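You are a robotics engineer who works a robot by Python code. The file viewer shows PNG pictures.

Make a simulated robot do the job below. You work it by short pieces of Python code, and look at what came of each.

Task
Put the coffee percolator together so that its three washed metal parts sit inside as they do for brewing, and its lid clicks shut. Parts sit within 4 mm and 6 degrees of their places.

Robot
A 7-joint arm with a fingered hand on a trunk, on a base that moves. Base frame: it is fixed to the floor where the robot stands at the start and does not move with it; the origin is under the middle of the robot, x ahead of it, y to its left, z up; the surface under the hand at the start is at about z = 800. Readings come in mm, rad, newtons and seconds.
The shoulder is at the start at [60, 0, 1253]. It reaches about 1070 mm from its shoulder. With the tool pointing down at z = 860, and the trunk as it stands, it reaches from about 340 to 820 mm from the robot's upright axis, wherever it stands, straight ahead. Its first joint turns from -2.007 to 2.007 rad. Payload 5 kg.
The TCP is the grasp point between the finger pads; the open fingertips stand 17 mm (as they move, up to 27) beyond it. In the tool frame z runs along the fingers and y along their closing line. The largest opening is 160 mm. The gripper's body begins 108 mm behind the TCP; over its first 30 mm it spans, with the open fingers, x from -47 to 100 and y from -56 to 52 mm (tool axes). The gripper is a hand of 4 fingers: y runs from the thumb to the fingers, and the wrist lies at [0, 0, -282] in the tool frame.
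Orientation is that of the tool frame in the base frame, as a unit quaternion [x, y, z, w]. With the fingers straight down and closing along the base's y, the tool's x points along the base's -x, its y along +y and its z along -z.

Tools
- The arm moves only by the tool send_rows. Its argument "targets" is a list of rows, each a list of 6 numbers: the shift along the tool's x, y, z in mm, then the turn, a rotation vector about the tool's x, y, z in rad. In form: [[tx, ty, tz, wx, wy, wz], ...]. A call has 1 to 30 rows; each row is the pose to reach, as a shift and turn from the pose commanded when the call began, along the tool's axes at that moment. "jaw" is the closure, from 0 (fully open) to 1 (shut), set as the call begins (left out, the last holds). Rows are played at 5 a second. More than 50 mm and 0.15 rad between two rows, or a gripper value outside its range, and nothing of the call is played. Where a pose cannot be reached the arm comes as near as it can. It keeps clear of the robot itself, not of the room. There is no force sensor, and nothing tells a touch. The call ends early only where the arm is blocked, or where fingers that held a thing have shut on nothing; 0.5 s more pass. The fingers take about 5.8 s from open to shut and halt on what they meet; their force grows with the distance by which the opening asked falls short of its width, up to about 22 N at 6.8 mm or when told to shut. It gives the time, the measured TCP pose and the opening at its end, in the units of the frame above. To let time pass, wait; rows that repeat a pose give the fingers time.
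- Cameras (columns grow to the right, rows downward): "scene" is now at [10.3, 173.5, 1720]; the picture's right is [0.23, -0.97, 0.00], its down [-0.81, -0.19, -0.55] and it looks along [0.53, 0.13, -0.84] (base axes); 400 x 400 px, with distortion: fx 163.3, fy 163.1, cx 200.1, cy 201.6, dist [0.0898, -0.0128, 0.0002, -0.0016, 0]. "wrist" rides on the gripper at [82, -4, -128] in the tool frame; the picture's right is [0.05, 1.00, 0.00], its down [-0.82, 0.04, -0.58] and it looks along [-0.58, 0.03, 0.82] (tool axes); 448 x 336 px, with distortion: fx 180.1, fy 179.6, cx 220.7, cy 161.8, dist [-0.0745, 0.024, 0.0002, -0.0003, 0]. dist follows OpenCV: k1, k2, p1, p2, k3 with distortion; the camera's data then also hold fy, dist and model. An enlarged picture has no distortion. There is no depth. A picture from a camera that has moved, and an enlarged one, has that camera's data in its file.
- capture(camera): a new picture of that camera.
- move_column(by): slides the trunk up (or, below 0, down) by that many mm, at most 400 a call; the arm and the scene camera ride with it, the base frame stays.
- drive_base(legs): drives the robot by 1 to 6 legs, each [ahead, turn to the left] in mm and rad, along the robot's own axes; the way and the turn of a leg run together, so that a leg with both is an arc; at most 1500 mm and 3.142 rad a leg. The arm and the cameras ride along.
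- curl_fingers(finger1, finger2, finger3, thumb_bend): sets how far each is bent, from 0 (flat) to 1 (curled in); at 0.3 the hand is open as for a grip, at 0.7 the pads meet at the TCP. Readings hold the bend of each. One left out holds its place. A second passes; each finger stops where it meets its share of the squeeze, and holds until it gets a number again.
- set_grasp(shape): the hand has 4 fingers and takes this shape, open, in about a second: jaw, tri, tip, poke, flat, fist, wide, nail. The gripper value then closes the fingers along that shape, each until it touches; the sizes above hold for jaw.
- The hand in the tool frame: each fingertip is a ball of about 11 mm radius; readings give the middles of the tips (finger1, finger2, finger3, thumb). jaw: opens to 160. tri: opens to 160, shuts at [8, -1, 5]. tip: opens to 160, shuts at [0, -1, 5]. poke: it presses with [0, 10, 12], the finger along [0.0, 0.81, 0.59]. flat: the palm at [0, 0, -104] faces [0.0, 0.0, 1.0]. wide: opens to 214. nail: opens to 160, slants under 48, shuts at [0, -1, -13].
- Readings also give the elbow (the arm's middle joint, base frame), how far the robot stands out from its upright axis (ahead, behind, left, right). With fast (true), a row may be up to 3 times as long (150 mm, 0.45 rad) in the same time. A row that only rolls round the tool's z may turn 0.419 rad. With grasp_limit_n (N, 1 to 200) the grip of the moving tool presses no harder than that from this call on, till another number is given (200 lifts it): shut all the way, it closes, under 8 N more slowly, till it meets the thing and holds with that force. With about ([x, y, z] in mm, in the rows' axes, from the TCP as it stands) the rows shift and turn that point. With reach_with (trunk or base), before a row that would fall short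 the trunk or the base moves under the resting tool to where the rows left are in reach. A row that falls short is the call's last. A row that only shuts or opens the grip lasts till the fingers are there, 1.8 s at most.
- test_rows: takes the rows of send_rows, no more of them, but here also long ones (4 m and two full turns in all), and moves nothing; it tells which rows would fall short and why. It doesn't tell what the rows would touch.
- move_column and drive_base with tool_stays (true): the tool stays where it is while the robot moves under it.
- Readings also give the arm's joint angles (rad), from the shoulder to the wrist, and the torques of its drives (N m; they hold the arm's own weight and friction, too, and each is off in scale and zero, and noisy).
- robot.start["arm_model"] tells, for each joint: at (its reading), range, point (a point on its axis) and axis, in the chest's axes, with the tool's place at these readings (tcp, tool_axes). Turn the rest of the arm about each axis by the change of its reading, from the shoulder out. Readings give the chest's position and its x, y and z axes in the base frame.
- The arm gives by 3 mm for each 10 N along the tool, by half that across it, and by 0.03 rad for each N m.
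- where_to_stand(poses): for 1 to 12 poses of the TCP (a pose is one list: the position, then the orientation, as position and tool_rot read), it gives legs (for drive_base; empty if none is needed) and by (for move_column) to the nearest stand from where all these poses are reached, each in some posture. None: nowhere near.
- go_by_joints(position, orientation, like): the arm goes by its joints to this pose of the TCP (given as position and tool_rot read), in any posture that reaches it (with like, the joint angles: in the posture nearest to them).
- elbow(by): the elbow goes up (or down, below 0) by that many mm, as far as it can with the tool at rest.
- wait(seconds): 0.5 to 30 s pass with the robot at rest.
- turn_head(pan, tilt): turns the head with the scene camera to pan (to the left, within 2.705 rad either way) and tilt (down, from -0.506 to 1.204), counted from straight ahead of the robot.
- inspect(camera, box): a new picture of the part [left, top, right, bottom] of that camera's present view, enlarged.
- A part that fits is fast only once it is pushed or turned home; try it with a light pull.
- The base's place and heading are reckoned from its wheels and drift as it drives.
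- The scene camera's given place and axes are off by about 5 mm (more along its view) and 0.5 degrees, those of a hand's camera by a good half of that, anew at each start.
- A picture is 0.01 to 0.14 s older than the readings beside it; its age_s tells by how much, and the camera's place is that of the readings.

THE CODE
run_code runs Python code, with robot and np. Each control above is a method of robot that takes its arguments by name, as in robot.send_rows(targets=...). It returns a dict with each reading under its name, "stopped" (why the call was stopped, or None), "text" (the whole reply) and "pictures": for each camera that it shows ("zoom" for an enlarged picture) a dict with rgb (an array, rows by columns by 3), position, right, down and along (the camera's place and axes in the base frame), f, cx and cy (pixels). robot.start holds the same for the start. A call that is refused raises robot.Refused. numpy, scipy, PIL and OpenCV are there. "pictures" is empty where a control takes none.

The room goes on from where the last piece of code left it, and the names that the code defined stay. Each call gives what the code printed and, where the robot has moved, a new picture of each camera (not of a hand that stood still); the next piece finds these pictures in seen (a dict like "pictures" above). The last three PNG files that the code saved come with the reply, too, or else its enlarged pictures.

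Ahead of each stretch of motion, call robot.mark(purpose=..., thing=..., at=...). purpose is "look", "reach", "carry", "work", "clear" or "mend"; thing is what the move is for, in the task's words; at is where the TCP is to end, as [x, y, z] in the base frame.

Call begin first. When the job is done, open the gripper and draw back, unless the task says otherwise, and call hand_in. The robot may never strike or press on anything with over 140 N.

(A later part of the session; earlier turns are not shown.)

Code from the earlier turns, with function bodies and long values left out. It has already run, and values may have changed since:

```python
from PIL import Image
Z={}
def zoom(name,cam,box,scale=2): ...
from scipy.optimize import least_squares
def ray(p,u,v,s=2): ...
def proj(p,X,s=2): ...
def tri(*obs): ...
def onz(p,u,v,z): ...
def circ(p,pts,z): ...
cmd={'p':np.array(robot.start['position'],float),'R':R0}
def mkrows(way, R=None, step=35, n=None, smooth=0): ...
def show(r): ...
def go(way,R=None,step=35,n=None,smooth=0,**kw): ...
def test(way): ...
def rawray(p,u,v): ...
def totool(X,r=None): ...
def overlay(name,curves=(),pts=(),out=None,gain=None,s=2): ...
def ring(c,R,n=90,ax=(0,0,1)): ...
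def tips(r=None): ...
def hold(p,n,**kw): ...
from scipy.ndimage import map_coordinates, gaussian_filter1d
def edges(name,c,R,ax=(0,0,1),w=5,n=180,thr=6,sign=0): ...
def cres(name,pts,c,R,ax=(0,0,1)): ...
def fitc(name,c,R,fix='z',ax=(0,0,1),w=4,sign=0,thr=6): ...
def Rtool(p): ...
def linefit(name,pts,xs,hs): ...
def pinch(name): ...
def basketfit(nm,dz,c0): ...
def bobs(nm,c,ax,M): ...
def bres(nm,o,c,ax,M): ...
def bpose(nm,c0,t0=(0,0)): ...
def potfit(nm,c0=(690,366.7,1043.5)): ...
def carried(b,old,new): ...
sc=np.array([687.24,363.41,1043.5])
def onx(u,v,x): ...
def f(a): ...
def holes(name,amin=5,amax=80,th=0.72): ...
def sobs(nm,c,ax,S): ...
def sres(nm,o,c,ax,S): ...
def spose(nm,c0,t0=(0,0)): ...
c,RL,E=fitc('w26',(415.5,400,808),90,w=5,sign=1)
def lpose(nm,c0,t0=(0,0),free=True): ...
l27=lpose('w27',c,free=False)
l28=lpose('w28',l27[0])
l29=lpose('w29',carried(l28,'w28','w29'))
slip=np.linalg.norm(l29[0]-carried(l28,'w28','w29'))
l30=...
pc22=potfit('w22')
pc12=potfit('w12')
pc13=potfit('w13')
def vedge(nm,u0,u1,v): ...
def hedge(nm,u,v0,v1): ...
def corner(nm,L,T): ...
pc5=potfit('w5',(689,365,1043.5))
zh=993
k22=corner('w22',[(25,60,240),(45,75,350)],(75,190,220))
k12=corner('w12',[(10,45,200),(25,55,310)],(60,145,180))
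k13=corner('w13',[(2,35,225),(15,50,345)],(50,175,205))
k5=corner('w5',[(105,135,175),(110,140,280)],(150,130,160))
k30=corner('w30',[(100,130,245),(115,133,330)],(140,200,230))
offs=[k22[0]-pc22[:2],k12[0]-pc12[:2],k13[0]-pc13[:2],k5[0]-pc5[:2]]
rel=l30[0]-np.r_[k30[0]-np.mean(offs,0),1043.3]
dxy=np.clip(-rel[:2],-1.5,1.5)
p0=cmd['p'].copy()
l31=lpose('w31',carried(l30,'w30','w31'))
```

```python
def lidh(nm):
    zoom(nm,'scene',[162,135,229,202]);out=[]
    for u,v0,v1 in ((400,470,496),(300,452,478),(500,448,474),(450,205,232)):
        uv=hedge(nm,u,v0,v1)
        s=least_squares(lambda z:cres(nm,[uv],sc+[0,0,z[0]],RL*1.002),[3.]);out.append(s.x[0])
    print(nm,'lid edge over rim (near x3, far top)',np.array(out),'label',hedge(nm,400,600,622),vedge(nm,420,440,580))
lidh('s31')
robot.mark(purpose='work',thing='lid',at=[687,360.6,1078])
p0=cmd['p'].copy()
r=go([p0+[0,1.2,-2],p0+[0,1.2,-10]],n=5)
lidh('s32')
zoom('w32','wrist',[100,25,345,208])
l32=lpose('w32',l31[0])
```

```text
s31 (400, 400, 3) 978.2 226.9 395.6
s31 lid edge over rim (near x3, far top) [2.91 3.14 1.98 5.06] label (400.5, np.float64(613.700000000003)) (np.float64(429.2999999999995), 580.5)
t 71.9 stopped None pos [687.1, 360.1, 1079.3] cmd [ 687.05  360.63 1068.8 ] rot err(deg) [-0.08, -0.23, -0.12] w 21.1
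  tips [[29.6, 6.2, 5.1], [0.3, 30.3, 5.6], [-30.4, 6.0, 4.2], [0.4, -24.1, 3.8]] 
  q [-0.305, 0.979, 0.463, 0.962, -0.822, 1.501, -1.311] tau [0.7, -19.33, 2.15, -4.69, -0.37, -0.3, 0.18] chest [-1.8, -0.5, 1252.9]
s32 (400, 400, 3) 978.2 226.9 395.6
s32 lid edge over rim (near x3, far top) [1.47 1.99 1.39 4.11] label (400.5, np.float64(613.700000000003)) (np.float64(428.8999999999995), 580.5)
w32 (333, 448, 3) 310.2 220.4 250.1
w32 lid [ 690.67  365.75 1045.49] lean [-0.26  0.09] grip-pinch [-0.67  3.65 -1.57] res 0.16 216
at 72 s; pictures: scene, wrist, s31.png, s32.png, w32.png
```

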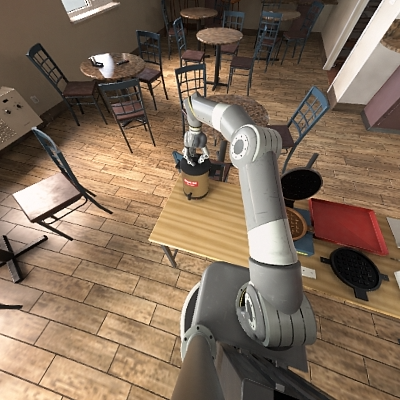

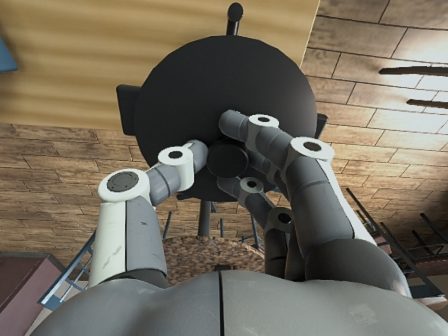

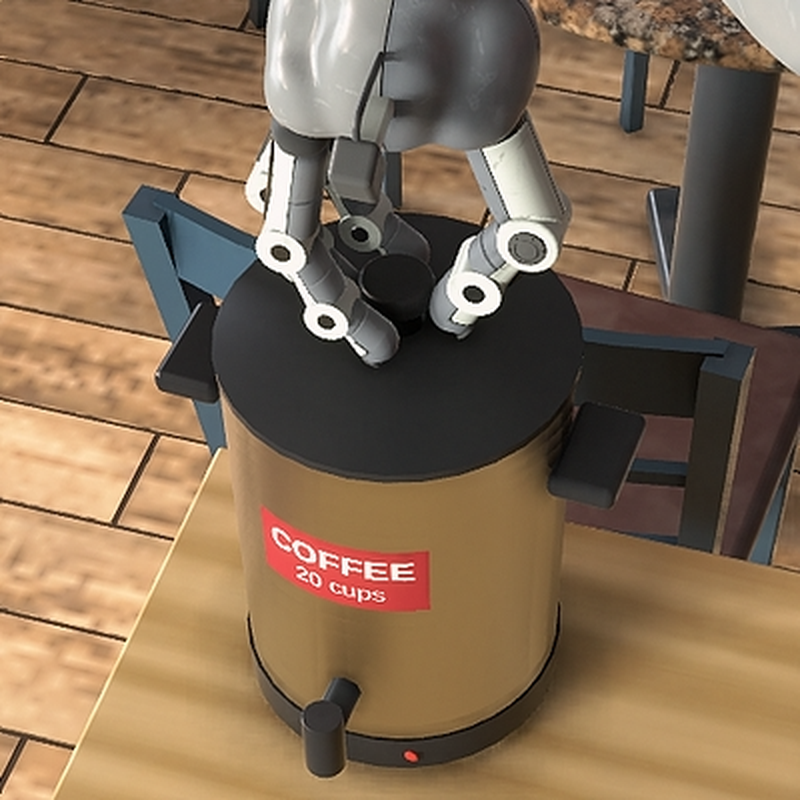

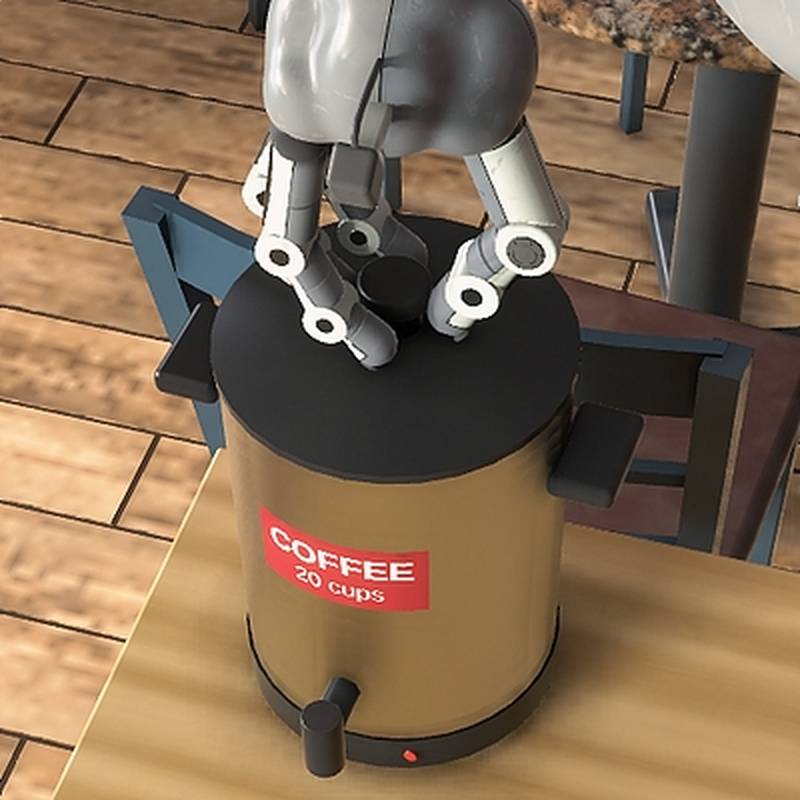

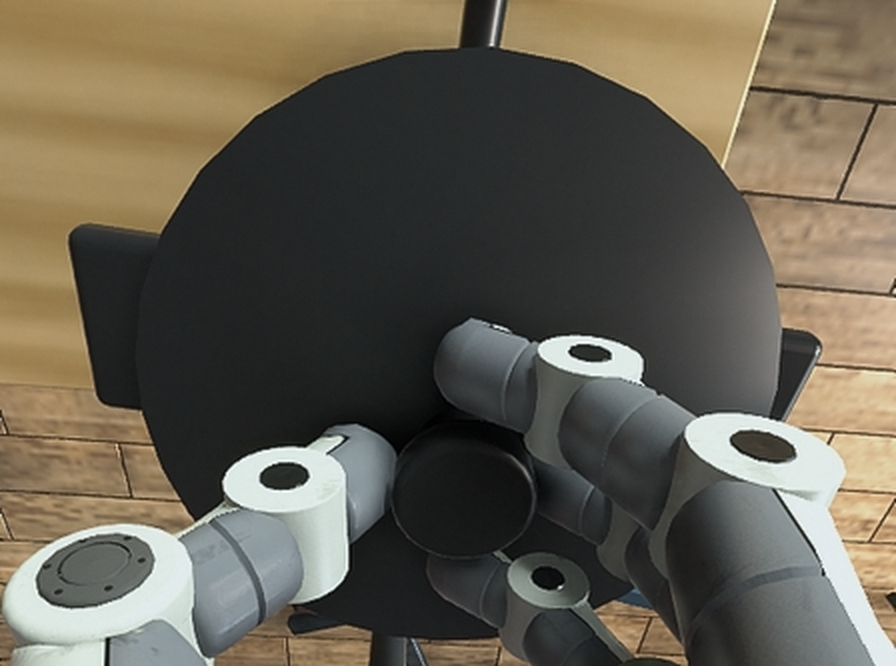

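```python
r=go([cmd['p']+[0,0,-11]],n=4)
lidh('s33')
zoom('w33','wrist',[100,25,345,208])
l33=lpose('w33',l32[0])
```

```text
t 72.9 stopped None pos [687.1, 359.8, 1078.8] cmd [ 687.05  360.63 1057.8 ] rot err(deg) [0.03, -0.46, -0.23] w 22.6
  tips [[29.6, 6.2, 5.1], [0.4, 31.0, 4.9], [-30.4, 6.0, 4.2], [-0.4, -23.9, 1.6]] 
  q [-0.305, 0.983, 0.461, 0.96, -0.822, 1.494, -1.309] tau [0.09, -7.29, 0.41, 0.18, -0.29, -0.42, 0.09] chest [-1.5, -1.4, 1253.6]
s33 (400, 400, 3) 978.2 226.9 395.6
s33 lid edge over rim (near x3, far top) [1.31 1.92 1.93 4.03] label (400.5, np.float64(609.7000000000021)) (np.float64(427.4999999999996), 580.5)
w33 (333, 448, 3) 310.2 220.4 250.1
w33 lid [ 690.35  365.97 1045.92] lean [-0.27  0.22] grip-pinch [-0.66  4.   -2.14] res 0.15 212
at 73 s; pictures: scene, wrist, s33.png, w33.png
```

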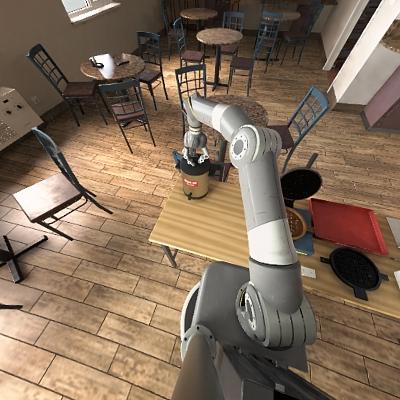

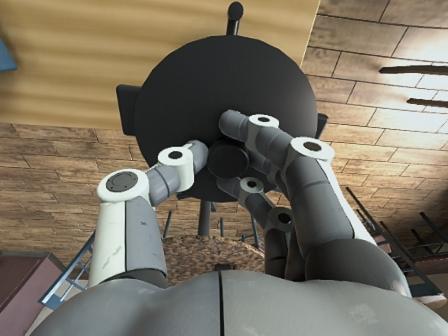

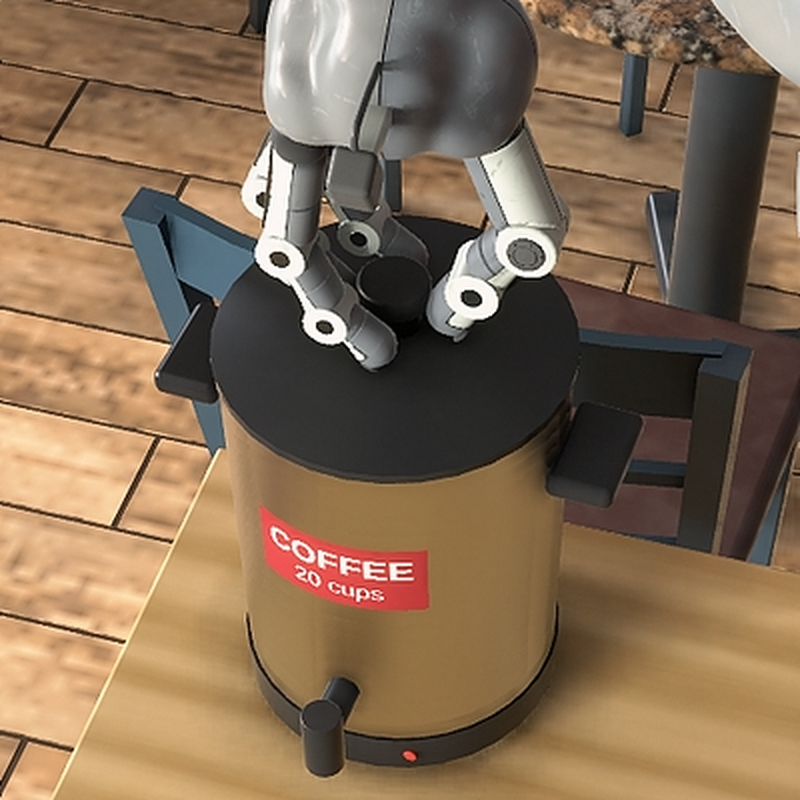

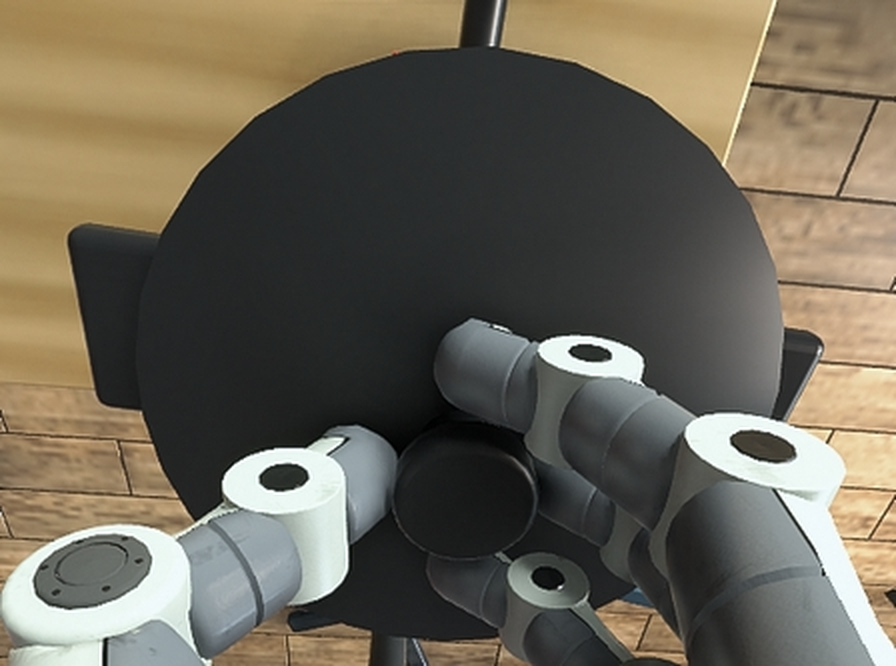

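```python
robot.mark(purpose='work',thing='lid',at=[687,361,1082.5])
r=go([(686.8,361.0,1082.5)],n=6)
lidh('s34')
zoom('w34','wrist',[100,25,345,208])
l34=lpose('w34',l33[0])
```

```text
t 74.6 stopped None pos [685.8, 360.7, 1082.9] cmd [ 686.8  361.  1082.5] rot err(deg) [-0.2, 0.12, -0.11] w 19.6
  tips [[29.6, 6.2, 5.1], [0.2, 30.7, 7.3], [-30.4, 6.0, 4.2], [0.0, -24.0, 2.7]] 
  q [-0.309, 0.976, 0.456, 0.953, -0.822, 1.52, -1.323] tau [-0.66, -31.02, 3.16, -11.16, -0.17, -0.36, 0.11] chest [-0.6, 1.1, 1252.4]
s34 (400, 400, 3) 978.2 226.9 395.6
s34 lid edge over rim (near x3, far top) [1.7  1.99 1.76 3.97] label (400.5, np.float64(611.3000000000025)) (np.float64(428.69999999999953), 580.5)
w34 (333, 448, 3) 310.2 220.4 250.1
w34 lid [ 691.2   366.03 1047.16] lean [-0.17  0.08] grip-pinch [-0.47  3.33  1.92] res 0.14 214
at 75 s; pictures: scene, wrist, s34.png, w34.png
```

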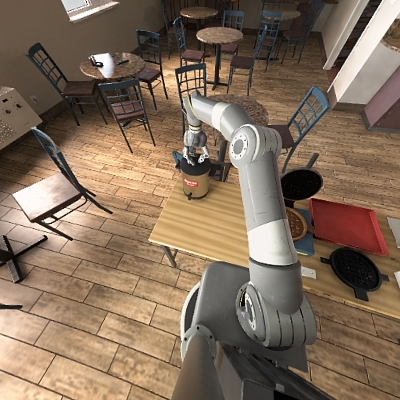

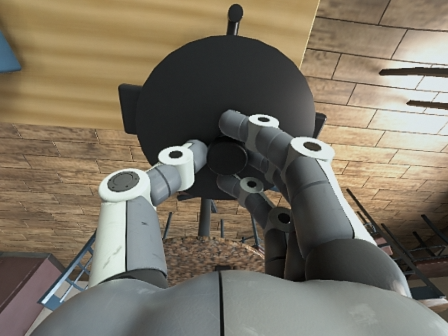

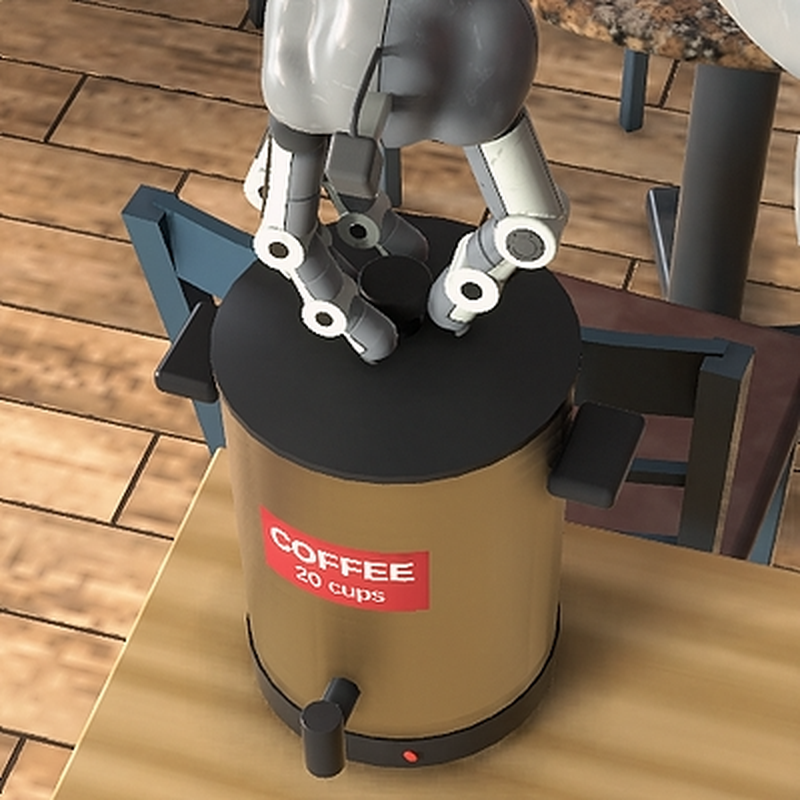

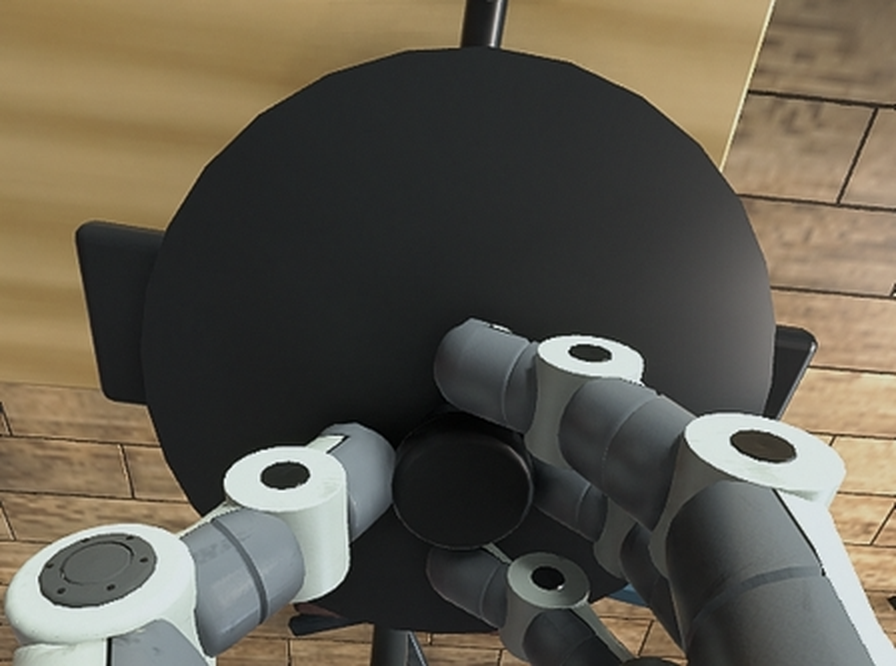

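```python
ims=[]
for i in range(4):
    zoom('s35','scene',[162,135,229,202]);ims.append(Z['s35']['rgb'].astype(float))
Z['s35']['rgb']=np.mean(ims,0).astype(np.uint8)
g=np.mean(ims,0).mean(2)
print(np.round(g[232:246,190:200].mean(1),1))
E=edges('s35',sc+[0,0,3],90.4,w=3,n=360,sign=1,thr=4)
near=E[E[:,1]>400];far=E[E[:,1]<300];side=E[(E[:,1]>=325)&(E[:,1]<=365)]
ntop=np.array([hedge('s35',u,468,479) for u in range(360,430,6)])
print(ntop[:,1])
f=lambda a:np.r_[cres('s35',near,sc+[0,a[3],a[0]],a[2]),cres('s35',far,sc+[0,a[3],a[1]],a[2]),cres('s35',side,sc+[0,a[3],(a[0]+a[1])/2],a[2]),3*cres('s35',ntop,sc+[0,a[3],a[1]],a[2])]
s=least_squares(f,[1,4,90.4,0],loss='cauchy',f_scale=.3);print('lower, upper, R, dy',s.x)
im=(255*(np.mean(ims,0)/255)**.5)[190:260,100:300].astype(np.uint8);Image.fromarray(im).resize((1200,420),Image.BICUBIC).save('edge.png')
print(fitc('s8',sc,87.4,w=2,sign=0)[:2])
print('edge thickness from low view',[least_squares(lambda z:cres('w8l',[uv],[414.6,403.07,z[0]],90.9),[805.]).x for uv in ((290,176),(290,186),(400,98),(400,106))])
```

```text
s35 (400, 400, 3) 978.2 226.9 395.6
s35 (400, 400, 3) 978.2 226.9 395.6
s35 (400, 400, 3) 978.2 226.9 395.6
s35 (400, 400, 3) 978.2 226.9 395.6
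[ 43.7  43.8  43.7  44.3  44.5  42.4  49.8  59.3  53.2  45.  113.2 115.6 110.6 111.5]
[473.7 475.3 475.5 476.5 476.9 476.9 476.1 475.7 475.7 475.5 475.5 478.9]
lower, upper, R, dy [ 0.42  5.15 89.55 -0.07]
(array([ 687.26,  363.36, 1043.5 ]), np.float64(87.64244626407496))
edge thickness from low view [array([806.36]), array([809.24]), array([804.28]), array([807.32])]
at 75 s; pictures: s35.png, edge.png
```

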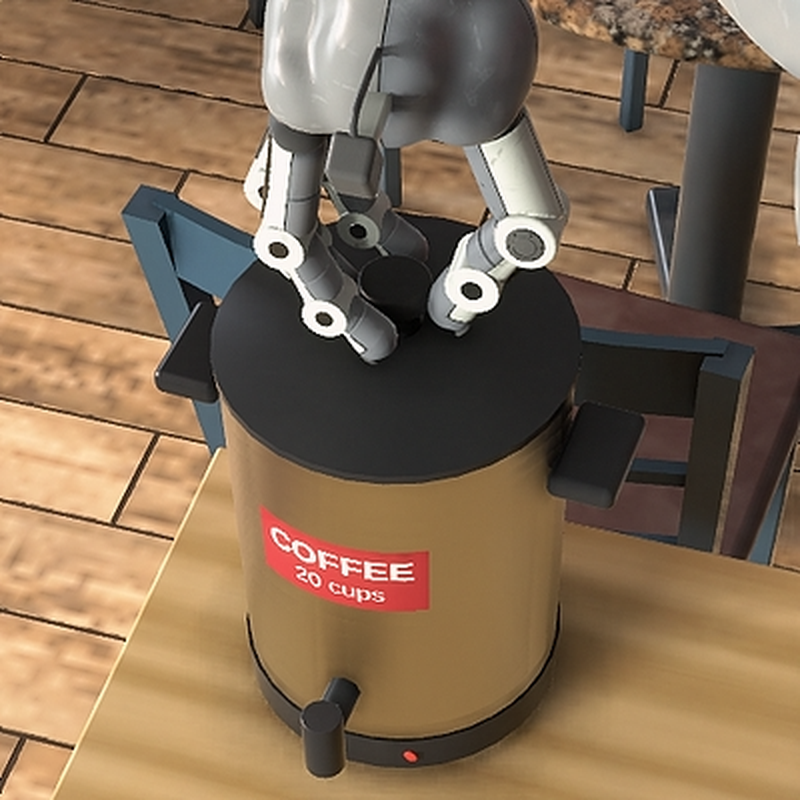

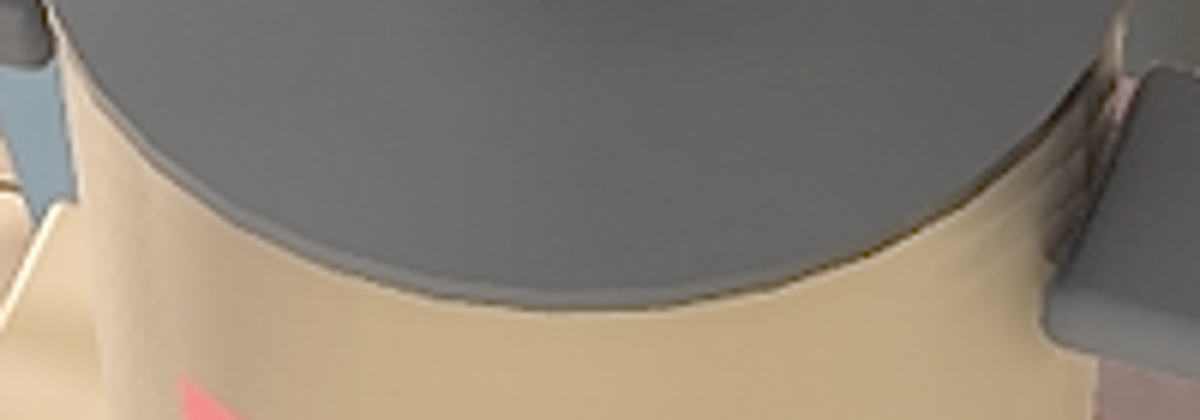

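```python
robot.mark(purpose='clear',thing='lid',at=[520,230,1200])
r=hold(cmd['p'],1,jaw=0.66)
p0=cmd['p'].copy()
r=go([p0+[0,0,85],(520,230,1200)],n=14,smooth=40,jaw=0.2)
lidh('s36')
zoom('s37','scene',[145,135,275,265])
zoom('w37','wrist',[230,90,400,217])
```

```text
t 76.0 stopped None pos [685.8, 361.4, 1084.2] cmd [ 686.8  361.  1082.5] rot err(deg) [-0.2, 0.0, -0.11] w 54.3
  tips [[30.1, 37.7, 6.2], [0.6, 37.6, 6.0], [-29.8, 37.9, 5.8], [0.1, -39.8, 4.2]] 
  q [-0.309, 0.972, 0.457, 0.956, -0.82, 1.518, -1.321] tau [0.18, -28.21, 3.01, -7.92, -0.12, -0.16, 0.1] chest [-1.0, 0.9, 1252.5]
t 79.3 stopped None pos [519.1, 230.3, 1199.7] cmd [ 520.  230. 1200.] rot err(deg) [-0.08, -0.11, -0.12] w 126.7
  tips [[29.8, 73.8, 5.7], [-0.5, 74.9, 5.8], [-30.6, 73.7, 6.6], [-0.5, -75.9, 4.7]] 
  q [0.045, 0.309, 0.602, 1.752, -0.552, 1.332, -1.333] tau [-0.2, -15.21, 2.08, -9.07, -0.22, -0.2, 0.09] chest [-0.8, 1.0, 1252.7]
s36 (400, 400, 3) 978.2 226.9 395.6
s36 lid edge over rim (near x3, far top) [ 1.88  2.13  1.83 -1.32] label (400.5, np.float64(611.3000000000025)) (np.float64(428.8999999999995), 580.5)
s37 (400, 400, 3) 508.7 169.8 204.7
w37 (333, 448, 3) 444.1 -22.1 188.3
at 79 s; pictures: scene, wrist, s36.png, s37.png, w37.png
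```

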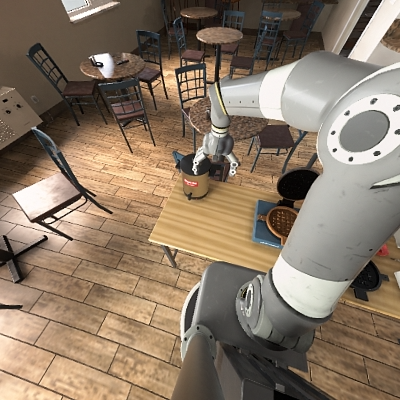

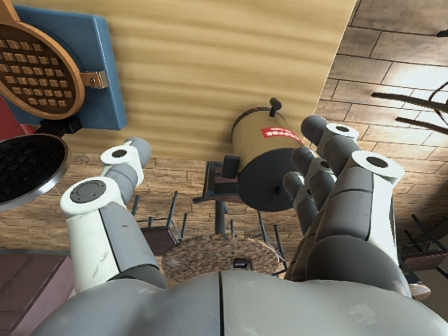

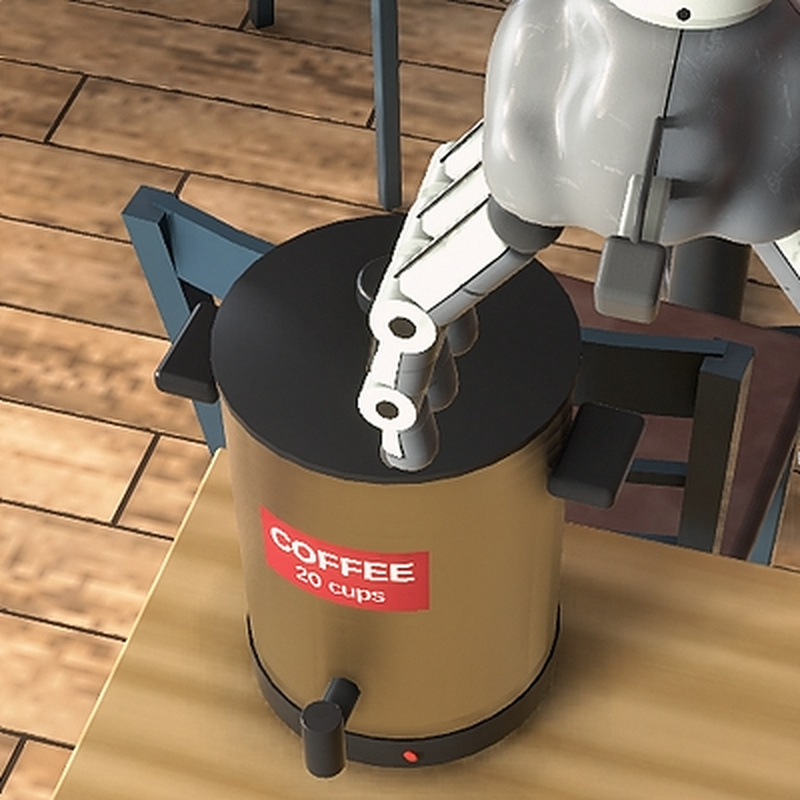

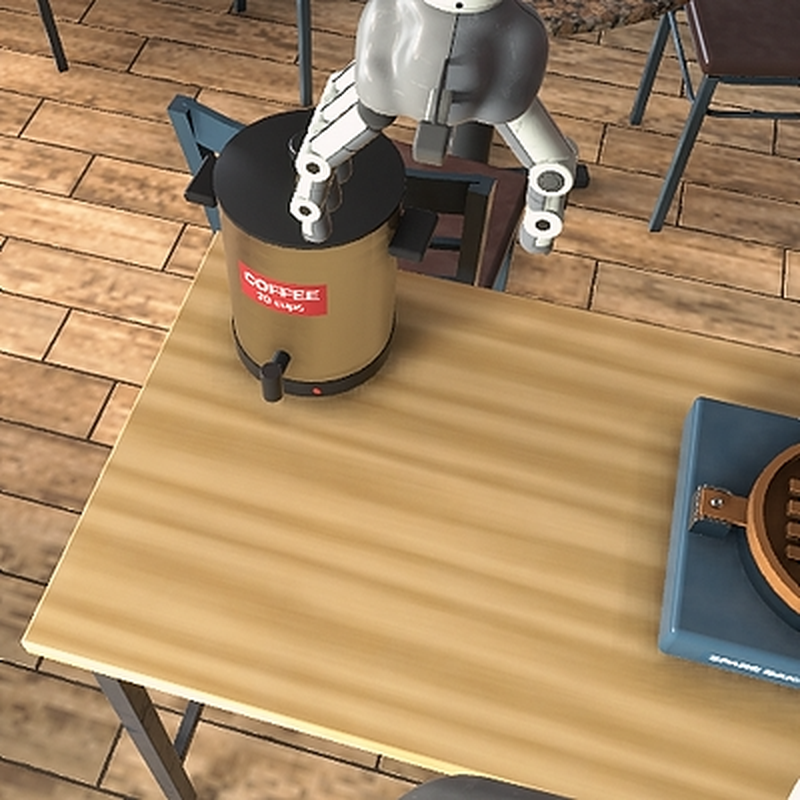

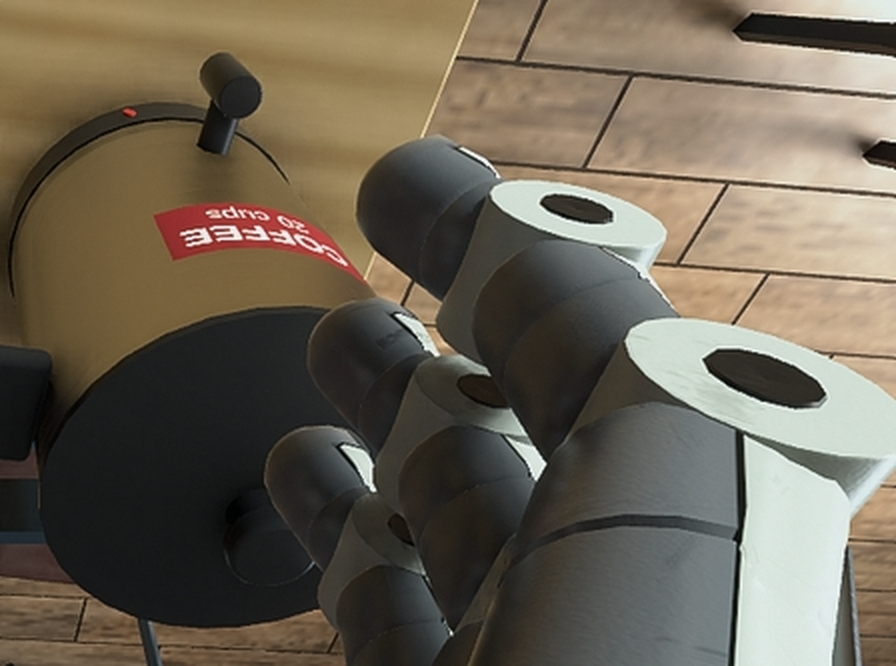

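Request:
hand_in()

```text
Handed in.
```

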